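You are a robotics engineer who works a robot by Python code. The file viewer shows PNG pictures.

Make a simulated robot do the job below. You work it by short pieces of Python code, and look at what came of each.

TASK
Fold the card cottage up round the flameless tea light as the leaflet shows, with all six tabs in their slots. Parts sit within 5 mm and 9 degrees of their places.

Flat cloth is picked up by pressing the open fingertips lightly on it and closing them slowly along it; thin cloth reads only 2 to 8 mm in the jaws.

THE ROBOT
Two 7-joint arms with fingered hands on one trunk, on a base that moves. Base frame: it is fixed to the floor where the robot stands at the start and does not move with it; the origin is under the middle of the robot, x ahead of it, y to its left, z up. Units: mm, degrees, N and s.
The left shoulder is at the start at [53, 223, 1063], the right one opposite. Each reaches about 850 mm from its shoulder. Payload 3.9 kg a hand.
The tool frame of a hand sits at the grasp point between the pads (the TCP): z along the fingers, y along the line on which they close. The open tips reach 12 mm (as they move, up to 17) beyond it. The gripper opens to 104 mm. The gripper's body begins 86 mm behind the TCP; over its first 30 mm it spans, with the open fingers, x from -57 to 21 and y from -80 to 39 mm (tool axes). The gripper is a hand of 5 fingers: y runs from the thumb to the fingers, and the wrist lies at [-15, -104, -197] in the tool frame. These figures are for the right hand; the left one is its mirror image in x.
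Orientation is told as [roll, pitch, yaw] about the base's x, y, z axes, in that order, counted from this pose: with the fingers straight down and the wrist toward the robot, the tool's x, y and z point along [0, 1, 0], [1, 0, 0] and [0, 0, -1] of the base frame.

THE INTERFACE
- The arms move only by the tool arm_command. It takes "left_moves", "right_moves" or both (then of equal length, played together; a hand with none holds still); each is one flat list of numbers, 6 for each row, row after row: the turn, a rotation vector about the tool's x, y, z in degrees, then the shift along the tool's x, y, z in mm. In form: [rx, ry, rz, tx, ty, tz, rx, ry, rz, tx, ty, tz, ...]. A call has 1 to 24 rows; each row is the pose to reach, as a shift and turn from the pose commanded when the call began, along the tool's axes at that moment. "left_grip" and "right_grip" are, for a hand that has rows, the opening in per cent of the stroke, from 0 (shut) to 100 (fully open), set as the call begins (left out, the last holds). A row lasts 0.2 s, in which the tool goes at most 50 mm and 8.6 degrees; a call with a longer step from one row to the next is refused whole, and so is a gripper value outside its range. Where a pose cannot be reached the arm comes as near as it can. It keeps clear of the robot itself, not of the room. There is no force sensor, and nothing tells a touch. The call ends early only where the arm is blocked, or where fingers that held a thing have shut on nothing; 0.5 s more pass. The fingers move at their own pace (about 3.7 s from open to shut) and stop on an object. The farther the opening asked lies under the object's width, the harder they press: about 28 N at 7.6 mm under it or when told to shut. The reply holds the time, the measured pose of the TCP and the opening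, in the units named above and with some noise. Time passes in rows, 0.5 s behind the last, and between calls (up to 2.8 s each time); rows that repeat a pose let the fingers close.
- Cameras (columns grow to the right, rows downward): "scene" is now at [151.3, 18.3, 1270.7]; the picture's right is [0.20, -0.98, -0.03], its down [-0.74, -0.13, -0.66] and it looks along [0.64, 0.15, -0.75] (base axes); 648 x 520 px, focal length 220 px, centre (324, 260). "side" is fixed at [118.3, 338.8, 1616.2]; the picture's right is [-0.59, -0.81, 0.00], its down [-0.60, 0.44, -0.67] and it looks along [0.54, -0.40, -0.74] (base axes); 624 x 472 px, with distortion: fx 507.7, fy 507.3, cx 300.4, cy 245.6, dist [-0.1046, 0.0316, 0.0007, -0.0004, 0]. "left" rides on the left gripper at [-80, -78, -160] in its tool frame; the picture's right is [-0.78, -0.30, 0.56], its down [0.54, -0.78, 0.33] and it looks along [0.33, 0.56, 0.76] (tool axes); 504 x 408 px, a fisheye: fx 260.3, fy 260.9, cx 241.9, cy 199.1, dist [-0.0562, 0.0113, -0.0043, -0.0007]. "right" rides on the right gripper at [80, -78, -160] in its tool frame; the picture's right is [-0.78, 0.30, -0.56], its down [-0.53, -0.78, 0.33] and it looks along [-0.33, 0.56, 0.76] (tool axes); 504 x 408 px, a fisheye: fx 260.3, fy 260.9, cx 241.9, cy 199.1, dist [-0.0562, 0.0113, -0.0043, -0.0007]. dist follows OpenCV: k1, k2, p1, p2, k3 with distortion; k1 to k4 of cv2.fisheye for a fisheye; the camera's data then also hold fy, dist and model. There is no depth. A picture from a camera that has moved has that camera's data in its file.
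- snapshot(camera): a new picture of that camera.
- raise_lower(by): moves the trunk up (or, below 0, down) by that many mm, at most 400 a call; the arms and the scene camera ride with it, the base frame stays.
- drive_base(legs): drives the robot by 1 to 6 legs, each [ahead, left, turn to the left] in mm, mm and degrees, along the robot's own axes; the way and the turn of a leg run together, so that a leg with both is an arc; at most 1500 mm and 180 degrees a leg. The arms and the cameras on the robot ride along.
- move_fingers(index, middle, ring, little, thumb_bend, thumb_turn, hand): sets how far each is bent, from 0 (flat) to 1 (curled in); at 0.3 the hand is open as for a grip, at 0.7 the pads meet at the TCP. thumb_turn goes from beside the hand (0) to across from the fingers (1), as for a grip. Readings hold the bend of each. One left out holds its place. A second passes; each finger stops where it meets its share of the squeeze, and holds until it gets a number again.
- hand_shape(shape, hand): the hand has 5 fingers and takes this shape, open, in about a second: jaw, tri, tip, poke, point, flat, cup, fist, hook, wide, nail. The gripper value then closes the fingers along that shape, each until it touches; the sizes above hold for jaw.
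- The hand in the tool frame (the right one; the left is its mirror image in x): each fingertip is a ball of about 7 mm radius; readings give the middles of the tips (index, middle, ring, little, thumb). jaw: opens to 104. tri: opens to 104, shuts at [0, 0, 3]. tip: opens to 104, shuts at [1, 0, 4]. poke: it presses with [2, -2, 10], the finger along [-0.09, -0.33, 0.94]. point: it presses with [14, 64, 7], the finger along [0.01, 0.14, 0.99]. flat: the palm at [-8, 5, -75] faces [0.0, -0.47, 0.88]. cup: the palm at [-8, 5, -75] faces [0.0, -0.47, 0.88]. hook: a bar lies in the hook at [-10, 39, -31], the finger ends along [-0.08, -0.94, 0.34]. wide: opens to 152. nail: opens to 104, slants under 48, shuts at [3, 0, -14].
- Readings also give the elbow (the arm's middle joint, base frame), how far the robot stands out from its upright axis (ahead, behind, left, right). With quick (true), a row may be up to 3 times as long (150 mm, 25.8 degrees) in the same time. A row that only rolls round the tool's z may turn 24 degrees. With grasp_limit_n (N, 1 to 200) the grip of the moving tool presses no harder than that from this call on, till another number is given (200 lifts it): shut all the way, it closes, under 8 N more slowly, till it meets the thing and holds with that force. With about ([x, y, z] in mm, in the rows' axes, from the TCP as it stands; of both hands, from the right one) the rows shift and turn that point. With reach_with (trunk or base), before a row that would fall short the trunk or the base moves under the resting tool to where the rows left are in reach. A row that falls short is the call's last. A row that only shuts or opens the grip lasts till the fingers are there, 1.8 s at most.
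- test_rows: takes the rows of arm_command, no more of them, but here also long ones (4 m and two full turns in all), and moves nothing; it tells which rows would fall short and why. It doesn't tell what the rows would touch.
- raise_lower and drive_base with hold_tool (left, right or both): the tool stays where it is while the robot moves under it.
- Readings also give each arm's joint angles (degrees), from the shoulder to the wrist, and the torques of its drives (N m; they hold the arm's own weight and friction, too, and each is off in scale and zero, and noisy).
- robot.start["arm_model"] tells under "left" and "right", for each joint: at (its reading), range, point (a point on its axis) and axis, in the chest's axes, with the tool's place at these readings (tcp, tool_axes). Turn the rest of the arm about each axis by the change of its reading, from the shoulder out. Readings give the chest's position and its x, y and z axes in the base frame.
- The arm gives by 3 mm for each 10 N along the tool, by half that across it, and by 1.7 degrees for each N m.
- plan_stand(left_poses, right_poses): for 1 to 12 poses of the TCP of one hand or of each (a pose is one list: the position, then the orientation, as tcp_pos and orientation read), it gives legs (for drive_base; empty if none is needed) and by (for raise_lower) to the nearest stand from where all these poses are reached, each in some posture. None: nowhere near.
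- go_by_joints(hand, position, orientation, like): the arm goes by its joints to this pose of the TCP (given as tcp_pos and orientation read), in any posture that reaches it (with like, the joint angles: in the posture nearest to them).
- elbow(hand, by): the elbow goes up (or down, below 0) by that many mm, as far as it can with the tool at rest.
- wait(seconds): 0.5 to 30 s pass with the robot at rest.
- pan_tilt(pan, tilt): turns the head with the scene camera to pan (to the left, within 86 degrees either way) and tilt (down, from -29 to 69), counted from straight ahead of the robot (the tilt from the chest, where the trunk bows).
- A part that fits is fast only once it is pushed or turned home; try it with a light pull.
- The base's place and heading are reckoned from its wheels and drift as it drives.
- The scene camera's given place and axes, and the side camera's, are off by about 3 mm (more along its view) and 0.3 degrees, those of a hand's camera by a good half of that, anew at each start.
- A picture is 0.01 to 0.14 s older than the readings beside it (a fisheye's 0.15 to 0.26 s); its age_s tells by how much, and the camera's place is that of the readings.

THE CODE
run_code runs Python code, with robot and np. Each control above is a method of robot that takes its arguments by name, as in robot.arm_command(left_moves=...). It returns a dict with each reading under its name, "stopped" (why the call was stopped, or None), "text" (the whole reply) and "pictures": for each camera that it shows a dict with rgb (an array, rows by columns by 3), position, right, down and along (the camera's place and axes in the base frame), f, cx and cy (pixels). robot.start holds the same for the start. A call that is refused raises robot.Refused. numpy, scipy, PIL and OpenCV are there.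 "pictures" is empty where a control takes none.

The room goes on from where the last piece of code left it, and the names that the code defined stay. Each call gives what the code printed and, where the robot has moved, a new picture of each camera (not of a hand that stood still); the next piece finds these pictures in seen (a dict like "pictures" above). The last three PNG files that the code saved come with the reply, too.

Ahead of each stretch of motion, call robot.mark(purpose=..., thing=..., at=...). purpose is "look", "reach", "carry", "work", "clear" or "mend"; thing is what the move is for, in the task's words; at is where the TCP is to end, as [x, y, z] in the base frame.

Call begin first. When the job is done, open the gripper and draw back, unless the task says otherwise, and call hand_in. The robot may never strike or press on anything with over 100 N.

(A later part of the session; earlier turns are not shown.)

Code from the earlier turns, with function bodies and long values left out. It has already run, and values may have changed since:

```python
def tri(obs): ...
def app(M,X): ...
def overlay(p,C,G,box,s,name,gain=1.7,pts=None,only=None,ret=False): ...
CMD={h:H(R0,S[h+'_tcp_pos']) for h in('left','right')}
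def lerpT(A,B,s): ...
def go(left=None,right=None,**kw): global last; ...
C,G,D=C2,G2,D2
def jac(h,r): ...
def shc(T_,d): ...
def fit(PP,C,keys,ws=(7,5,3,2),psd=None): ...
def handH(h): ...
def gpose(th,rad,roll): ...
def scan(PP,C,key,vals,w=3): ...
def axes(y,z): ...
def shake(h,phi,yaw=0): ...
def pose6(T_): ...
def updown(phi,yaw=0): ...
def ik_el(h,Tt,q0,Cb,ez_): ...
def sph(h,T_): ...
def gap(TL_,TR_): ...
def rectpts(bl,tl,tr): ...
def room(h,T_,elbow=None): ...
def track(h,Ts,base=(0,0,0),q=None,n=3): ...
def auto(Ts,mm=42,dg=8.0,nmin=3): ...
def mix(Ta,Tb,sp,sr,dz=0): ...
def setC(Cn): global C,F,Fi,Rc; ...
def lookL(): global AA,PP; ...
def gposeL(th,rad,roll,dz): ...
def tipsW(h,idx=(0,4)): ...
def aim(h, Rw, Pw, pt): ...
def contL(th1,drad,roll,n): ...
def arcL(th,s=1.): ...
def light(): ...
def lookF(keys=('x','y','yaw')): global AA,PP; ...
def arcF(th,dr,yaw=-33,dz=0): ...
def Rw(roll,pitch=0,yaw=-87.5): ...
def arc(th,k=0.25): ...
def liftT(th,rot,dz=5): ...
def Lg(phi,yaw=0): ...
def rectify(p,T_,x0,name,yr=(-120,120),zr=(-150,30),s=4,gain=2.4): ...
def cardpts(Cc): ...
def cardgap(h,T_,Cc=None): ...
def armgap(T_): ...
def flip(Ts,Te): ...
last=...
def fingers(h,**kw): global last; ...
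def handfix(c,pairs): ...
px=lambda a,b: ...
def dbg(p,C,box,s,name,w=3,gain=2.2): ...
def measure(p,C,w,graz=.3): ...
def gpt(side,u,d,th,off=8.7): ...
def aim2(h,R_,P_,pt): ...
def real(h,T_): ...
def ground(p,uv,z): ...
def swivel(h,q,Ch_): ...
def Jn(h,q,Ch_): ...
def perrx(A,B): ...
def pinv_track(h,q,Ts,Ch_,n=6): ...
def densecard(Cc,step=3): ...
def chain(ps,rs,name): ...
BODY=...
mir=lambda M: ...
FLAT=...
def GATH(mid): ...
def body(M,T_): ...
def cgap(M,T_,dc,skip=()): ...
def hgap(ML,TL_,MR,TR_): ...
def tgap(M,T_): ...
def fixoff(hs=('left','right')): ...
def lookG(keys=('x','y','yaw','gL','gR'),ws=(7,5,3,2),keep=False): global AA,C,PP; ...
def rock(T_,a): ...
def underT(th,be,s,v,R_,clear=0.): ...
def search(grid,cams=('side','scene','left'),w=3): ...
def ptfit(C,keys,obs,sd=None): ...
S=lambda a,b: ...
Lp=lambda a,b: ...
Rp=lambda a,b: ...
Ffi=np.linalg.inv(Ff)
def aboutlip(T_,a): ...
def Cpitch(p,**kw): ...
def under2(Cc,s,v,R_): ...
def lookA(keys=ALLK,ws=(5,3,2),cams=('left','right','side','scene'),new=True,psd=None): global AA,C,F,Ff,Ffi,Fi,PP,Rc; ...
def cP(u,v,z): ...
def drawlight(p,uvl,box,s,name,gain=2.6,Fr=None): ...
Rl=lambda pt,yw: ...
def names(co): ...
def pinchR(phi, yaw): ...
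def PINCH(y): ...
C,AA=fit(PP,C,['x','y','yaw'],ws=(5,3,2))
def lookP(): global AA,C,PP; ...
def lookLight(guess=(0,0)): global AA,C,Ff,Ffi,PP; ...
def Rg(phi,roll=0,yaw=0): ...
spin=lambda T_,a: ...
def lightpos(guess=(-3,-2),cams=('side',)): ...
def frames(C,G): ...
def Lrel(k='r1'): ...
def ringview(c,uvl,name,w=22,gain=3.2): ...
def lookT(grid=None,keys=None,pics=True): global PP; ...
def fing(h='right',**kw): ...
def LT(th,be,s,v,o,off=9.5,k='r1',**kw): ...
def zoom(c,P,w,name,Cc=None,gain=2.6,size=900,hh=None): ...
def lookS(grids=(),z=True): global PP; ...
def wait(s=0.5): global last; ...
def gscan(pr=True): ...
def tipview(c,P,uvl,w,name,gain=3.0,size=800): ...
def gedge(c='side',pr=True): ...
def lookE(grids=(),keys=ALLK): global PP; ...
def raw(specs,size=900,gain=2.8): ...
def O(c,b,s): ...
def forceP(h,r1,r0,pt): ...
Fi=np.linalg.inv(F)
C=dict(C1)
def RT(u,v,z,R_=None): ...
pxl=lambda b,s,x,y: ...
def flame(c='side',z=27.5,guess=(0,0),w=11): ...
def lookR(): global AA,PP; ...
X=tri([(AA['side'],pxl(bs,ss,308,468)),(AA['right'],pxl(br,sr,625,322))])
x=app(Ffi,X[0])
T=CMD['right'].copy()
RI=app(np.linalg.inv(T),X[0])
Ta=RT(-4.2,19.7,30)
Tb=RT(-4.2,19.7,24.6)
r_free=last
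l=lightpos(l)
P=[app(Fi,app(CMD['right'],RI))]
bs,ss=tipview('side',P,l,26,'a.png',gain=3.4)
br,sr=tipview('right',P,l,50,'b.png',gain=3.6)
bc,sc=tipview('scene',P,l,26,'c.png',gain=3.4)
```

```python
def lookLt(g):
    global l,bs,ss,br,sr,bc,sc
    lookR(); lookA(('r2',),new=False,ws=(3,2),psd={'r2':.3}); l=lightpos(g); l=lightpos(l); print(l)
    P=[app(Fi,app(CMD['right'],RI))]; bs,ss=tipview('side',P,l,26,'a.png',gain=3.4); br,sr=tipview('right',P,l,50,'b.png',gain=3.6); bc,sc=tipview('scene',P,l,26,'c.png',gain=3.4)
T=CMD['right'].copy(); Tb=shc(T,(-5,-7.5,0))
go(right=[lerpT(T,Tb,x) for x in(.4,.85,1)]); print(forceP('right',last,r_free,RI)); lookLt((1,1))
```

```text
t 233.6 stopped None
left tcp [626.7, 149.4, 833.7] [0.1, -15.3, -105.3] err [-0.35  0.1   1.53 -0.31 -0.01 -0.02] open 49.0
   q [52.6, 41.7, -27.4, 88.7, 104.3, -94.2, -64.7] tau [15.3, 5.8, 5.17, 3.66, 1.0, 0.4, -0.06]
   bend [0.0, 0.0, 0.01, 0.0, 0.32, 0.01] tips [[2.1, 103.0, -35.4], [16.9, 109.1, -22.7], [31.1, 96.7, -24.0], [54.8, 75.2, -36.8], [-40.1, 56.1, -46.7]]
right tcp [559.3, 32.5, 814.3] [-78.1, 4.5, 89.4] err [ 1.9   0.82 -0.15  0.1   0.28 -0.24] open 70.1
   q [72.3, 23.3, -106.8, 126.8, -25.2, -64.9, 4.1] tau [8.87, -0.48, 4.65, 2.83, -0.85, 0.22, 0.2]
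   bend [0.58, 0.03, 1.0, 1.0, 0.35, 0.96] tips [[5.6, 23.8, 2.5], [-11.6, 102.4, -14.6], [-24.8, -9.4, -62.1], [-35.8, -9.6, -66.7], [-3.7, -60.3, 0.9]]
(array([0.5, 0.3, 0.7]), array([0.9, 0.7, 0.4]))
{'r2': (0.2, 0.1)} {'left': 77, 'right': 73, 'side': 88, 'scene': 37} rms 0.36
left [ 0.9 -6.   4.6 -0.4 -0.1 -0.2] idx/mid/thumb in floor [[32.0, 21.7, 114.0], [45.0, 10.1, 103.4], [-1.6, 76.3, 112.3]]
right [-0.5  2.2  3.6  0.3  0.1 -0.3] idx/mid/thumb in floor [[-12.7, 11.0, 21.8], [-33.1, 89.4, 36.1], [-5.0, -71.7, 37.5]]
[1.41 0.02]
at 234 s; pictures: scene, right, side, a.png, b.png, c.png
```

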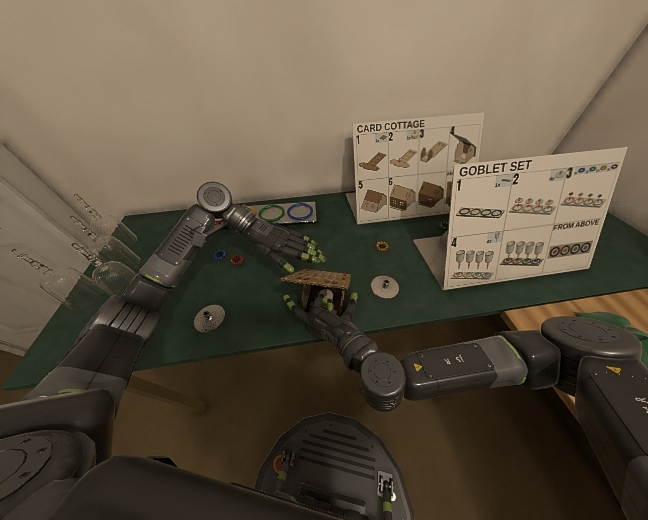

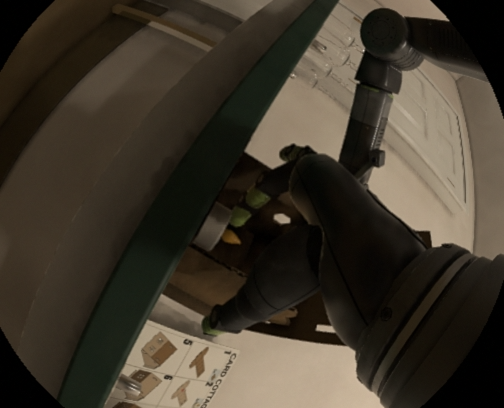

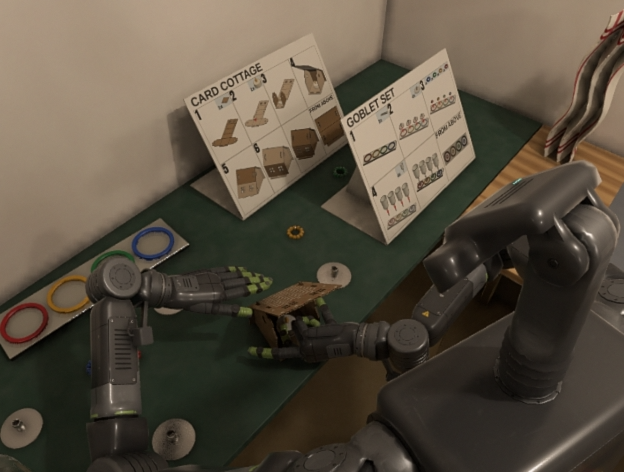

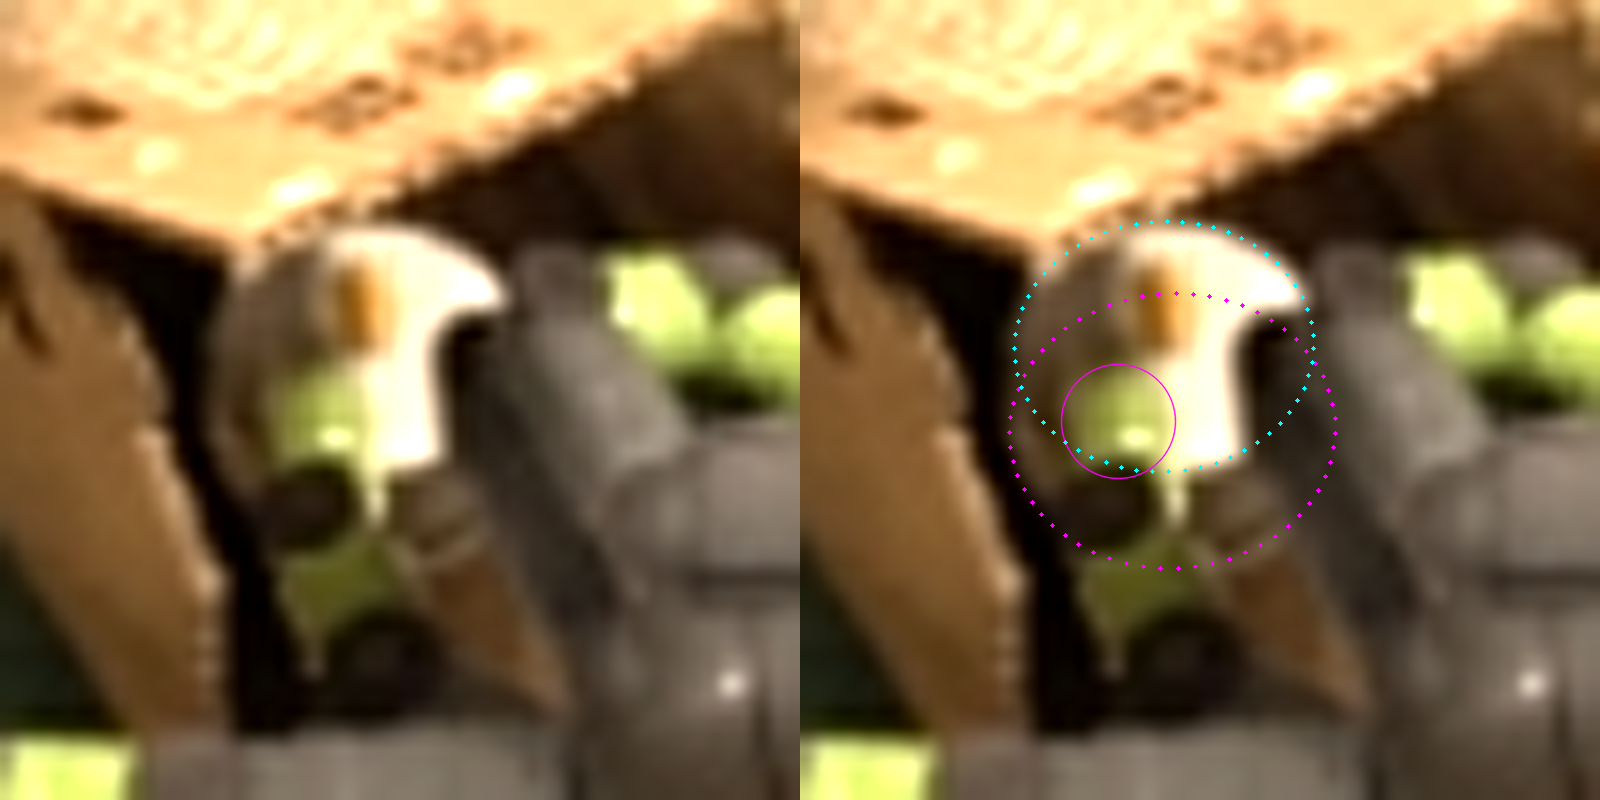

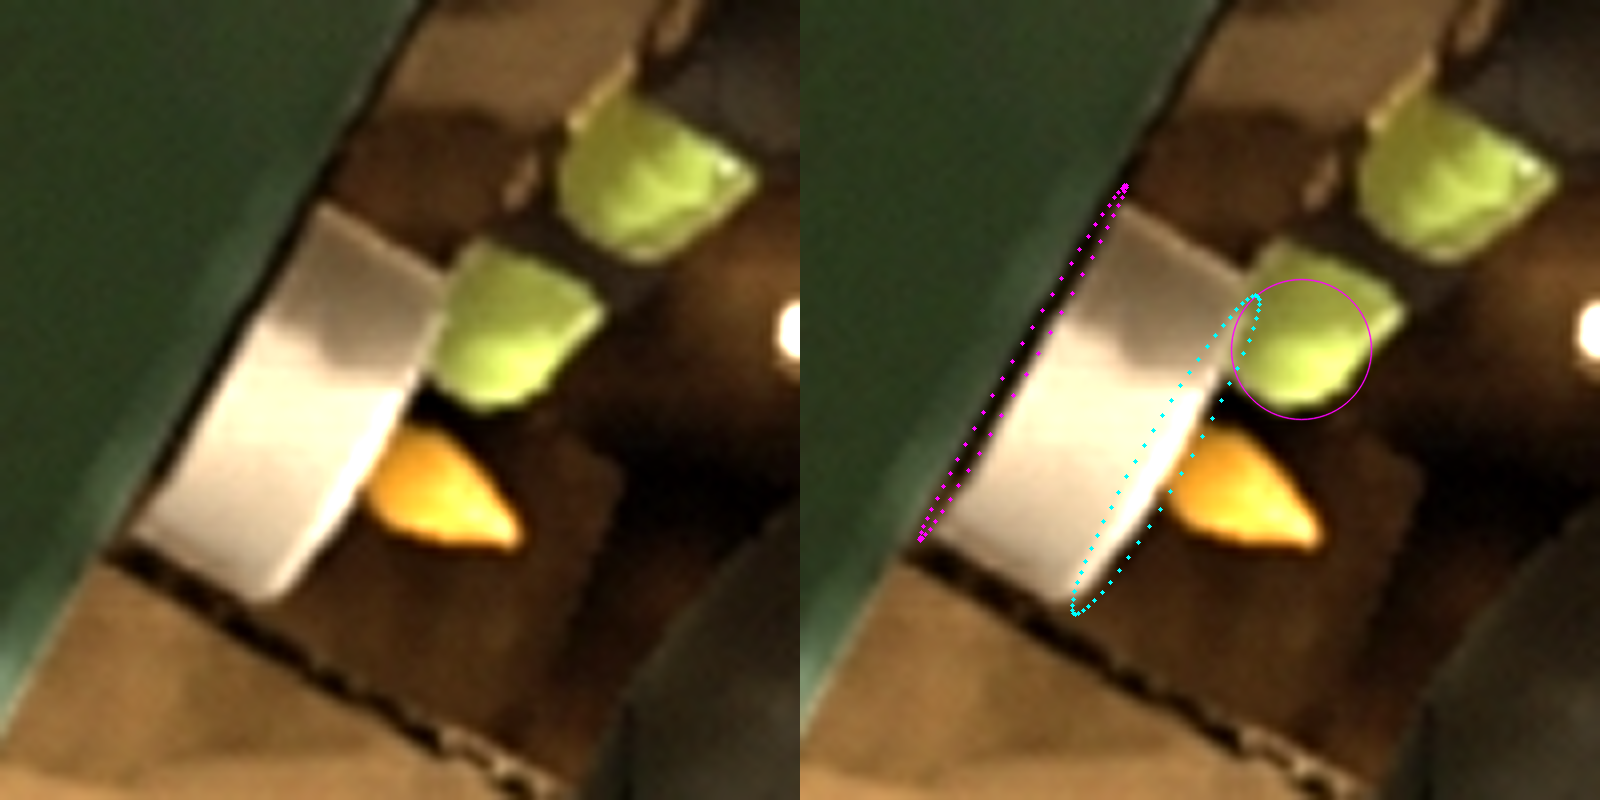

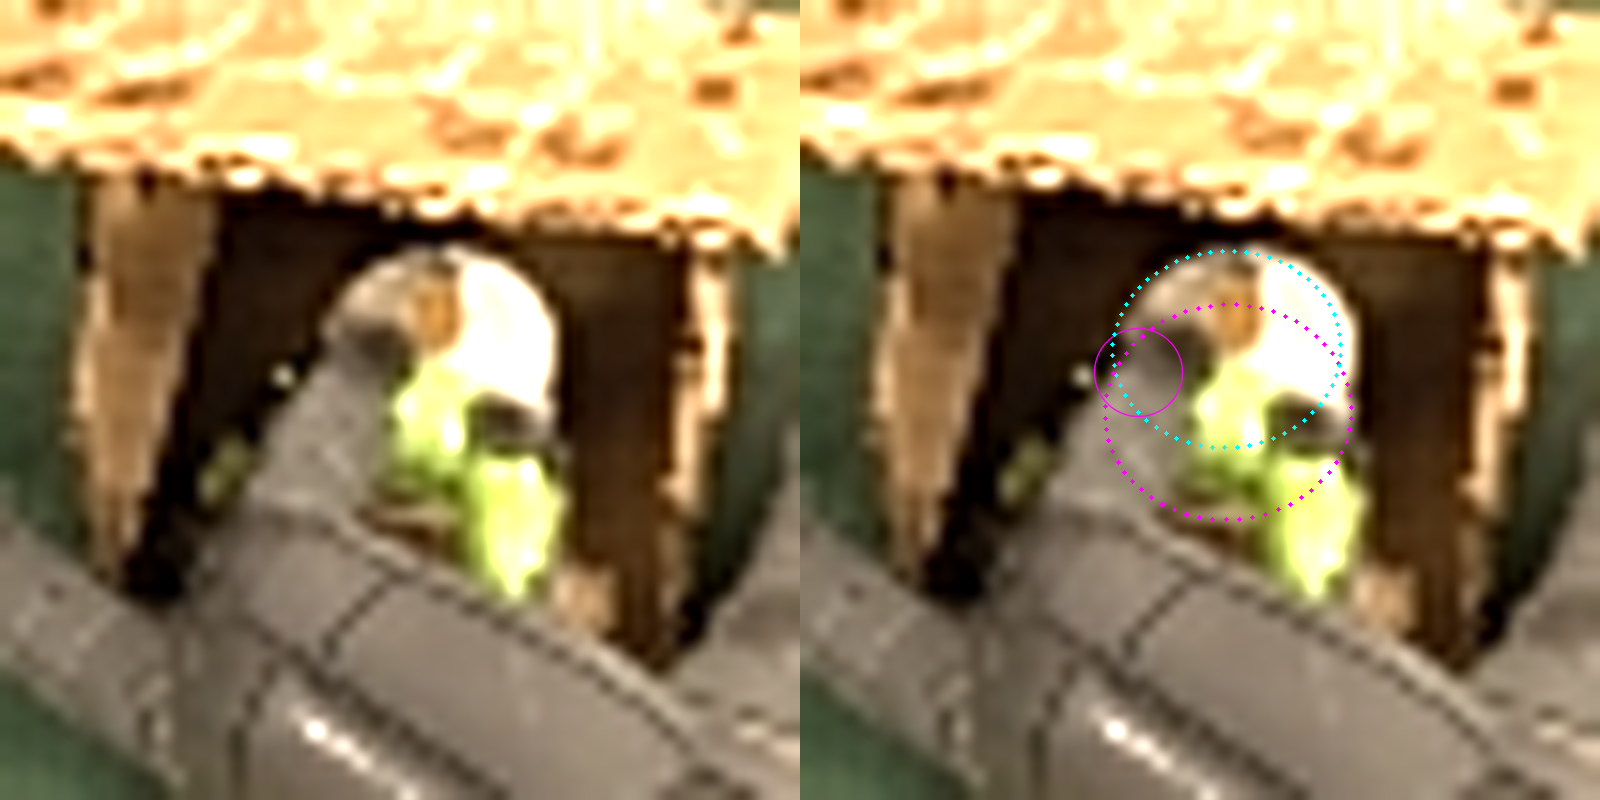

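```python
import inspect
names=[k for k,v in globals().items() if inspect.isfunction(v)]
print([ (np.round(m[0]).tolist(),m[1],m[2]) for m in FLAT])
print([ (np.round(m[0]).tolist(),m[1],m[2]) for m in BODY])
lookR()
for c,n in zip(('side','right','left'),'abc'):
    p=AA[c]; h,w=p['rgb'].shape[:2]; overlay(p,C,G,(0,0,w,h),2,n+'.png',2.0)
```

```text
[([-5.0, 22.0, -75.0], np.float64(15.0), 'palmI0'), ([-2.0, 9.0, -83.0], np.float64(16.8), 'palmI0'), ([0.0, -5.0, -91.0], np.float64(18.6), 'palmI0'), ([3.0, -18.0, -99.0], np.float64(20.4), 'palmI0'), ([5.0, -32.0, -107.0], np.float64(22.200000000000003), 'palmI0'), ([8.0, -45.0, -115.0], np.float64(24.0), 'palmI0'), ([8.0, -45.0, -115.0], np.float64(24.0), 'palmI1'), ([9.0, -50.0, -123.0], np.float64(26.800000000000004), 'palmI1'), ([11.0, -55.0, -131.0], np.float64(29.6), 'palmI1'), ([12.0, -60.0, -139.0], np.float64(32.400000000000006), 'palmI1'), ([14.0, -65.0, -147.0], np.float64(35.2), 'palmI1'), ([15.0, -70.0, -155.0], np.float64(38.0), 'palmI1'), ([15.0, 24.0, -75.0], np.float64(15.0), 'palmM0'), ([15.0, 10.0, -83.0], np.float64(16.8), 'palmM0'), ([15.0, -4.0, -91.0], np.float64(18.6), 'palmM0'), ([15.0, -17.0, -99.0], np.float64(20.4), 'palmM0'), ([15.0, -31.0, -107.0], np.float64(22.200000000000003), 'palmM0'), ([15.0, -45.0, -115.0], np.float64(24.0), 'palmM0'), ([40.0, 15.0, -78.0], np.float64(15.0), 'palmL0'), ([37.0, 3.0, -85.0], np.float64(16.8), 'palmL0'), ([34.0, -9.0, -93.0], np.float64(18.6), 'palmL0'), ([31.0, -21.0, -100.0], np.float64(20.4), 'palmL0'), ([28.0, -33.0, -108.0], np.float64(22.200000000000003), 'palmL0'), ([25.0, -45.0, -115.0], np.float64(24.0), 'palmL0'), ([15.0, -70.0, -155.0], np.float64(40.0), 'wrist0'), ([15.0, -77.0, -163.0], np.float64(43.6), 'wrist0'), ([15.0, -84.0, -172.0], np.float64(47.2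), 'wrist0'), ([15.0, -90.0, -180.0], np.float64(50.8), 'wrist0'), ([15.0, -97.0, -189.0], np.float64(54.400000000000006), 'wrist0'), ([15.0, -104.0, -197.0], np.float64(58.0), 'wrist0'), ([-30.0, -82.0, -172.0], np.float64(12.0), 'cam0'), ([-38.0, -83.0, -172.0], np.float64(12.400000000000002), 'cam0'), ([-46.0, -83.0, -172.0], np.float64(12.8), 'cam0'), ([-54.0, -84.0, -172.0], np.float64(13.200000000000001), 'cam0'), ([-62.0, -84.0, -172.0], np.float64(13.600000000000001), 'cam0'), ([-70.0, -85.0, -172.0], np.float64(14.0), 'cam0'), ([-70.0, -85.0, -172.0], np.float64(14.0), 'cam1'), ([-73.0, -86.0, -172.0], np.float64(16.400000000000002), 'cam1'), ([-76.0, -86.0, -172.0], np.float64(18.8), 'cam1'), ([-79.0, -87.0, -173.0], np.float64(21.2), 'cam1'), ([-82.0, -87.0, -173.0], np.float64(23.6), 'cam1'), ([-85.0, -88.0, -173.0], np.float64(26.0), 'cam1'), ([-12.0, 94.0, -20.0], np.float64(7.5), 'idx0'), ([-11.0, 88.0, -26.0], np.float64(7.9), 'idx0'), ([-10.0, 81.0, -32.0], np.float64(8.3), 'idx0'), ([-10.0, 75.0, -37.0], np.float64(8.7), 'idx0'), ([-10.0, 68.0, -43.0], np.float64(9.1), 'idx0'), ([-9.0, 62.0, -48.0], np.float64(9.5), 'idx0'), ([-9.0, 62.0, -48.0], np.float64(9.5), 'idx1'), ([-8.0, 55.0, -53.0], np.float64(9.8), 'idx1'), ([-7.0, 47.0, -59.0], np.float64(10.100000000000001), 'idx1'), ([-7.0, 40.0, -64.0], np.float64(10.4), 'idx1'), ([-6.0, 32.0, -70.0], np.float64(10.7), 'idx1'), ([-5.0, 25.0, -75.0], np.float64(11.0), 'idx1'), ([10.0, 105.0, -19.0], np.float64(7.5), 'mid0'), ([10.0, 98.0, -25.0], np.float64(7.9), 'mid0'), ([11.0, 90.0, -30.0], np.float64(8.3), 'mid0'), ([11.0, 83.0, -36.0], np.float64(8.7), 'mid0'), ([11.0, 75.0, -41.0], np.float64(9.1), 'mid0'), ([11.0, 68.0, -47.0], np.float64(9.5), 'mid0'), ([11.0, 68.0, -47.0], np.float64(9.5), 'mid1'),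 ([11.0, 60.0, -52.0], np.float64(9.8), 'mid1'), ([11.0, 52.0, -58.0], np.float64(10.100000000000001), 'mid1'), ([12.0, 44.0, -63.0], np.float64(10.4), 'mid1'), ([12.0, 36.0, -69.0], np.float64(10.7), 'mid1'), ([12.0, 28.0, -74.0], np.float64(11.0), 'mid1'), ([31.0, 97.0, -24.0], np.float64(7.5), 'ring0'), ([31.0, 90.0, -29.0], np.float64(7.9), 'ring0'), ([30.0, 83.0, -34.0], np.float64(8.3), 'ring0'), ([30.0, 76.0, -40.0], np.float64(8.7), 'ring0'), ([29.0, 69.0, -45.0], np.float64(9.1), 'ring0'), ([29.0, 62.0, -50.0], np.float64(9.5), 'ring0'), ([29.0, 62.0, -50.0], np.float64(9.5), 'ring1'), ([29.0, 55.0, -55.0], np.float64(9.8), 'ring1'), ([29.0, 47.0, -60.0], np.float64(10.100000000000001), 'ring1'), ([28.0, 40.0, -66.0], np.float64(10.4), 'ring1'), ([28.0, 32.0, -71.0], np.float64(10.7), 'ring1'), ([28.0, 25.0, -76.0], np.float64(11.0), 'ring1'), ([55.0, 75.0, -37.0], np.float64(7.0), 'lit0'), ([53.0, 70.0, -41.0], np.float64(7.4), 'lit0'), ([52.0, 64.0, -45.0], np.float64(7.800000000000001), 'lit0'), ([51.0, 59.0, -50.0], np.float64(8.2), 'lit0'), ([49.0, 53.0, -54.0], np.float64(8.6), 'lit0'), ([48.0, 48.0, -58.0], np.float64(9.0), 'lit0'), ([48.0, 48.0, -58.0], np.float64(9.0), 'lit1'), ([47.0, 42.0, -62.0], np.float64(9.2), 'lit1'), ([46.0, 36.0, -66.0], np.float64(9.399999999999999), 'lit1'), ([45.0, 30.0, -71.0], np.float64(9.6), 'lit1'), ([44.0, 24.0, -75.0], np.float64(9.799999999999999), 'lit1'), ([43.0, 18.0, -79.0], np.float64(10.0), 'lit1'), ([-40.0, 56.0, -47.0], np.float64(8.0), 'thumb0'), ([-40.0, 49.0, -51.0], np.float64(8.4), 'thumb0'), ([-39.0, 42.0, -54.0], np.float64(8.8), 'thumb0'), ([-38.0, 35.0, -58.0], np.float64(9.2), 'thumb0'), ([-38.0, 27.0, -62.0], np.float64(9.6), 'thumb0'), ([-37.0, 20.0, -66.0], np.float64(10.0), 'thumb0'), ([-37.0, 20.0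, -66.0], np.float64(10.0), 'thumb1'), ([-33.0, 10.0, -71.0], np.float64(11.0), 'thumb1'), ([-28.0, 0.0, -76.0], np.float64(12.0), 'thumb1'), ([-24.0, -10.0, -82.0], np.float64(13.0), 'thumb1'), ([-19.0, -20.0, -87.0], np.float64(14.0), 'thumb1'), ([-15.0, -30.0, -92.0], np.float64(15.0), 'thumb1')]
[([5.0, 22.0, -75.0], np.float64(15.0), 'palmI0'), ([2.0, 9.0, -83.0], np.float64(16.8), 'palmI0'), ([-0.0, -5.0, -91.0], np.float64(18.6), 'palmI0'), ([-3.0, -18.0, -99.0], np.float64(20.4), 'palmI0'), ([-5.0, -32.0, -107.0], np.float64(22.200000000000003), 'palmI0'), ([-8.0, -45.0, -115.0], np.float64(24.0), 'palmI0'), ([-8.0, -45.0, -115.0], np.float64(24.0), 'palmI1'), ([-9.0, -50.0, -123.0], np.float64(26.800000000000004), 'palmI1'), ([-11.0, -55.0, -131.0], np.float64(29.6), 'palmI1'), ([-12.0, -60.0, -139.0], np.float64(32.400000000000006), 'palmI1'), ([-14.0, -65.0, -147.0], np.float64(35.2), 'palmI1'), ([-15.0, -70.0, -155.0], np.float64(38.0), 'palmI1'), ([-15.0, 24.0, -75.0], np.float64(15.0), 'palmM0'), ([-15.0, 10.0, -83.0], np.float64(16.8), 'palmM0'), ([-15.0, -4.0, -91.0], np.float64(18.6), 'palmM0'), ([-15.0, -17.0, -99.0], np.float64(20.4), 'palmM0'), ([-15.0, -31.0, -107.0], np.float64(22.200000000000003), 'palmM0'), ([-15.0, -45.0, -115.0], np.float64(24.0), 'palmM0'), ([-40.0, 15.0, -78.0], np.float64(15.0), 'palmL0'), ([-37.0, 3.0, -85.0], np.float64(16.8), 'palmL0'), ([-34.0, -9.0, -93.0], np.float64(18.6), 'palmL0'), ([-31.0, -21.0, -100.0], np.float64(20.4), 'palmL0'), ([-28.0, -33.0, -108.0], np.float64(22.200000000000003), 'palmL0'), ([-25.0, -45.0, -115.0], np.float64(24.0), 'palmL0'), ([-15.0, -70.0, -155.0], np.float64(40.0), 'wrist0'), ([-15.0, -77.0, -163.0], np.float64(43.6), 'wrist0'), ([-15.0, -84.0, -172.0], np.float64(47.2), 'wrist0'), ([-15.0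, -90.0, -180.0], np.float64(50.8), 'wrist0'), ([-15.0, -97.0, -189.0], np.float64(54.400000000000006), 'wrist0'), ([-15.0, -104.0, -197.0], np.float64(58.0), 'wrist0'), ([30.0, -82.0, -172.0], np.float64(12.0), 'cam0'), ([38.0, -83.0, -172.0], np.float64(12.400000000000002), 'cam0'), ([46.0, -83.0, -172.0], np.float64(12.8), 'cam0'), ([54.0, -84.0, -172.0], np.float64(13.200000000000001), 'cam0'), ([62.0, -84.0, -172.0], np.float64(13.600000000000001), 'cam0'), ([70.0, -85.0, -172.0], np.float64(14.0), 'cam0'), ([70.0, -85.0, -172.0], np.float64(14.0), 'cam1'), ([73.0, -86.0, -172.0], np.float64(16.400000000000002), 'cam1'), ([76.0, -86.0, -172.0], np.float64(18.8), 'cam1'), ([79.0, -87.0, -173.0], np.float64(21.2), 'cam1'), ([82.0, -87.0, -173.0], np.float64(23.6), 'cam1'), ([85.0, -88.0, -173.0], np.float64(26.0), 'cam1')]
at 234 s; pictures: a.png, b.png, c.png
```

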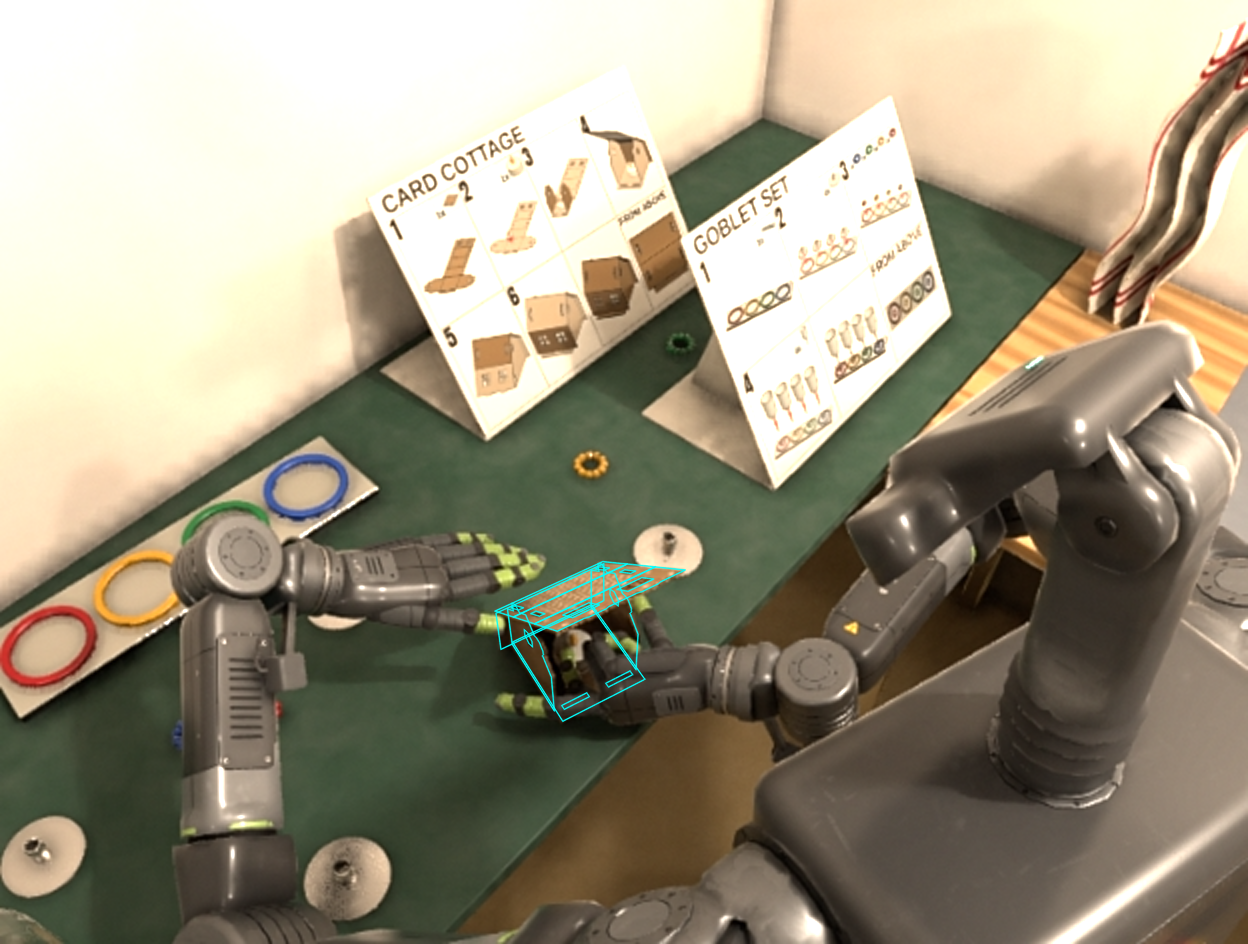

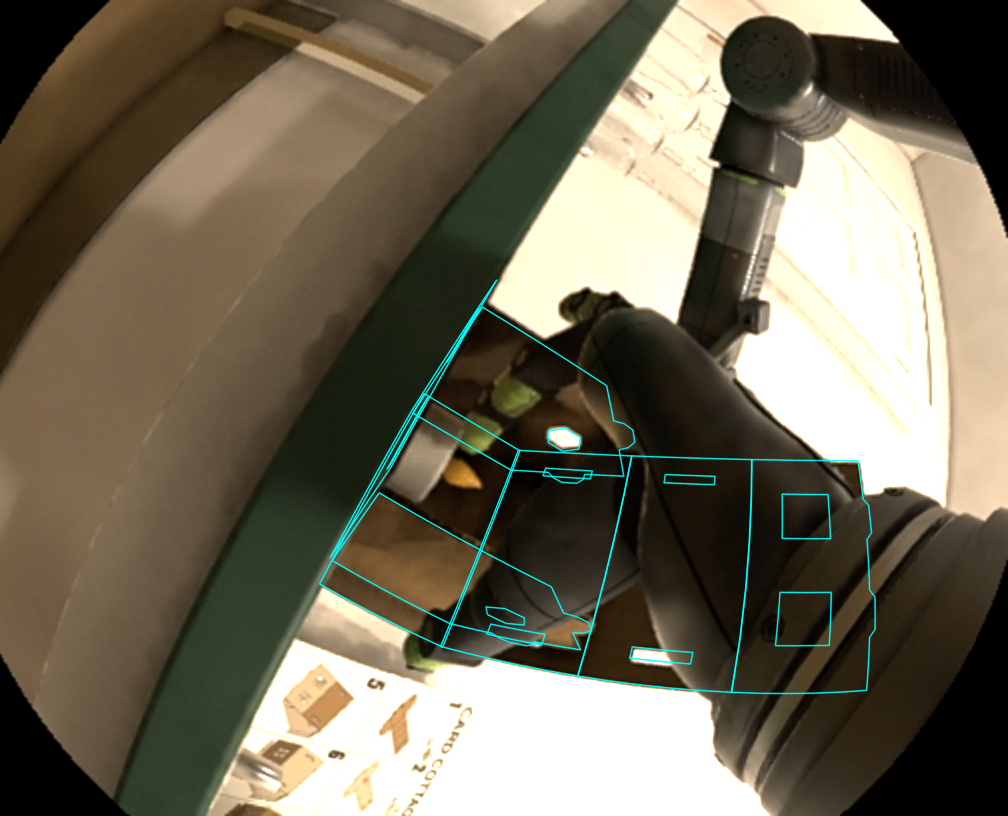

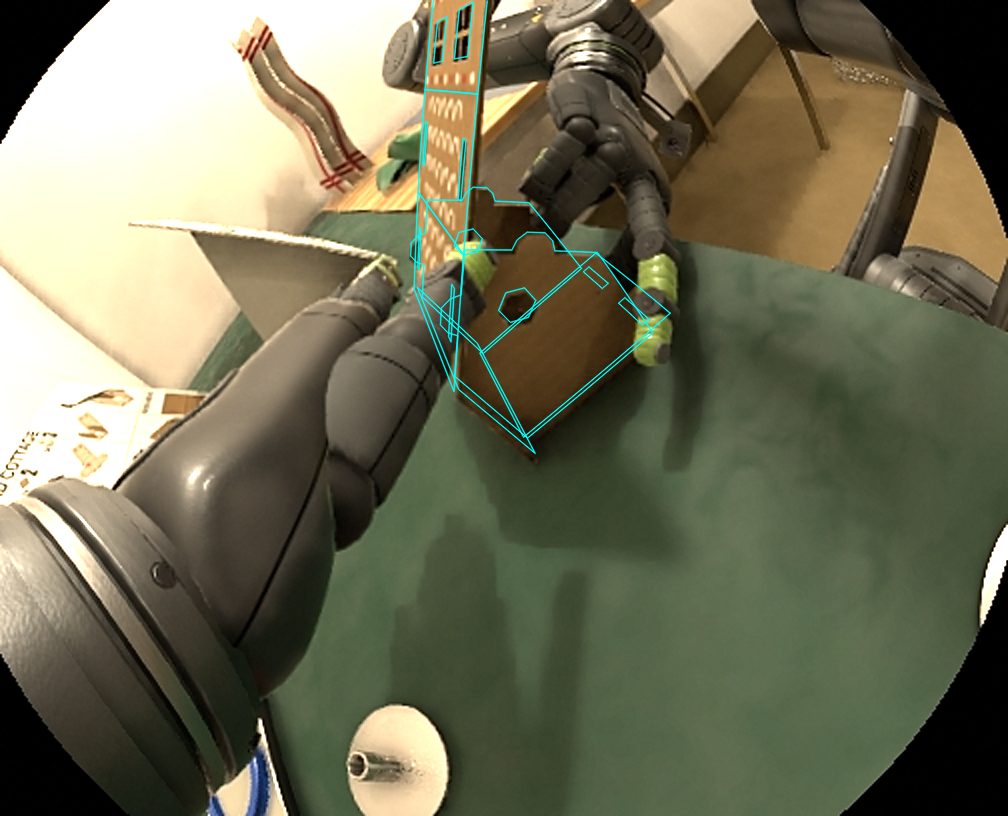

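```python
p0=app(Fi,app(CMD['right'],RI)); print(p0)
T1=shc(CMD['right'],(0,0,4)); T2=shc(CMD['right'],(-1,0.5,9))
robot.mark(purpose='clear',thing='tea light',at=T2[:3,3].round(0).tolist())
go(right=[T1,T2]); r_free=last
lookLt((1.4,0))
```

```text
[-9.2 12.2 24.6]
t 234.4 stopped None
left tcp [626.6, 149.6, 833.7] [0.1, -15.3, -105.3] err [-0.45  0.3   1.53 -0.31 -0.01 -0.02] open 49.0
   q [52.5, 41.7, -27.5, 88.7, 104.3, -94.1, -64.7] tau [15.0, 5.02, 5.03, 3.38, 1.0, 0.43, -0.05]
   bend [0.0, 0.0, 0.01, 0.0, 0.32, 0.01] tips [[2.1, 103.0, -35.4], [16.9, 109.1, -22.7], [31.1, 96.7, -24.0], [54.8, 75.2, -36.8], [-40.1, 56.1, -46.7]]
right tcp [557.2, 32.6, 823.8] [-78.0, 4.6, 89.4] err [ 0.74  0.32  0.35 -0.    0.38 -0.25] open 72.8
   q [73.7, 23.2, -106.8, 128.0, -23.8, -65.9, 4.0] tau [9.39, -1.77, 5.3, 2.84, -0.97, 0.04, 0.13]
   bend [0.54, 0.03, 1.0, 1.0, 0.35, 0.96] tips [[5.9, 27.2, 4.3], [-11.6, 102.4, -14.6], [-24.8, -9.4, -62.1], [-35.8, -9.6, -66.7], [-3.7, -60.3, 0.9]]
{'r2': (0.1, 0.1)} {'left': 73, 'right': 69, 'side': 88, 'scene': 37} rms 0.35
left [ 1.  -5.6  4.9 -0.4 -0.1 -0.1] idx/mid/thumb in floor [[32.0, 22.1, 114.2], [45.1, 10.5, 103.6], [-1.5, 76.7, 112.5]]
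right [-1.2  1.1  2.4  0.2  0.2 -0.3] idx/mid/thumb in floor [[-12.9, 13.9, 28.7], [-34.6, 88.8, 43.9], [-6.5, -72.4, 45.4]]
[0.76 1.08]
at 234 s; pictures: scene, right, side, a.png, b.png, c.png
```

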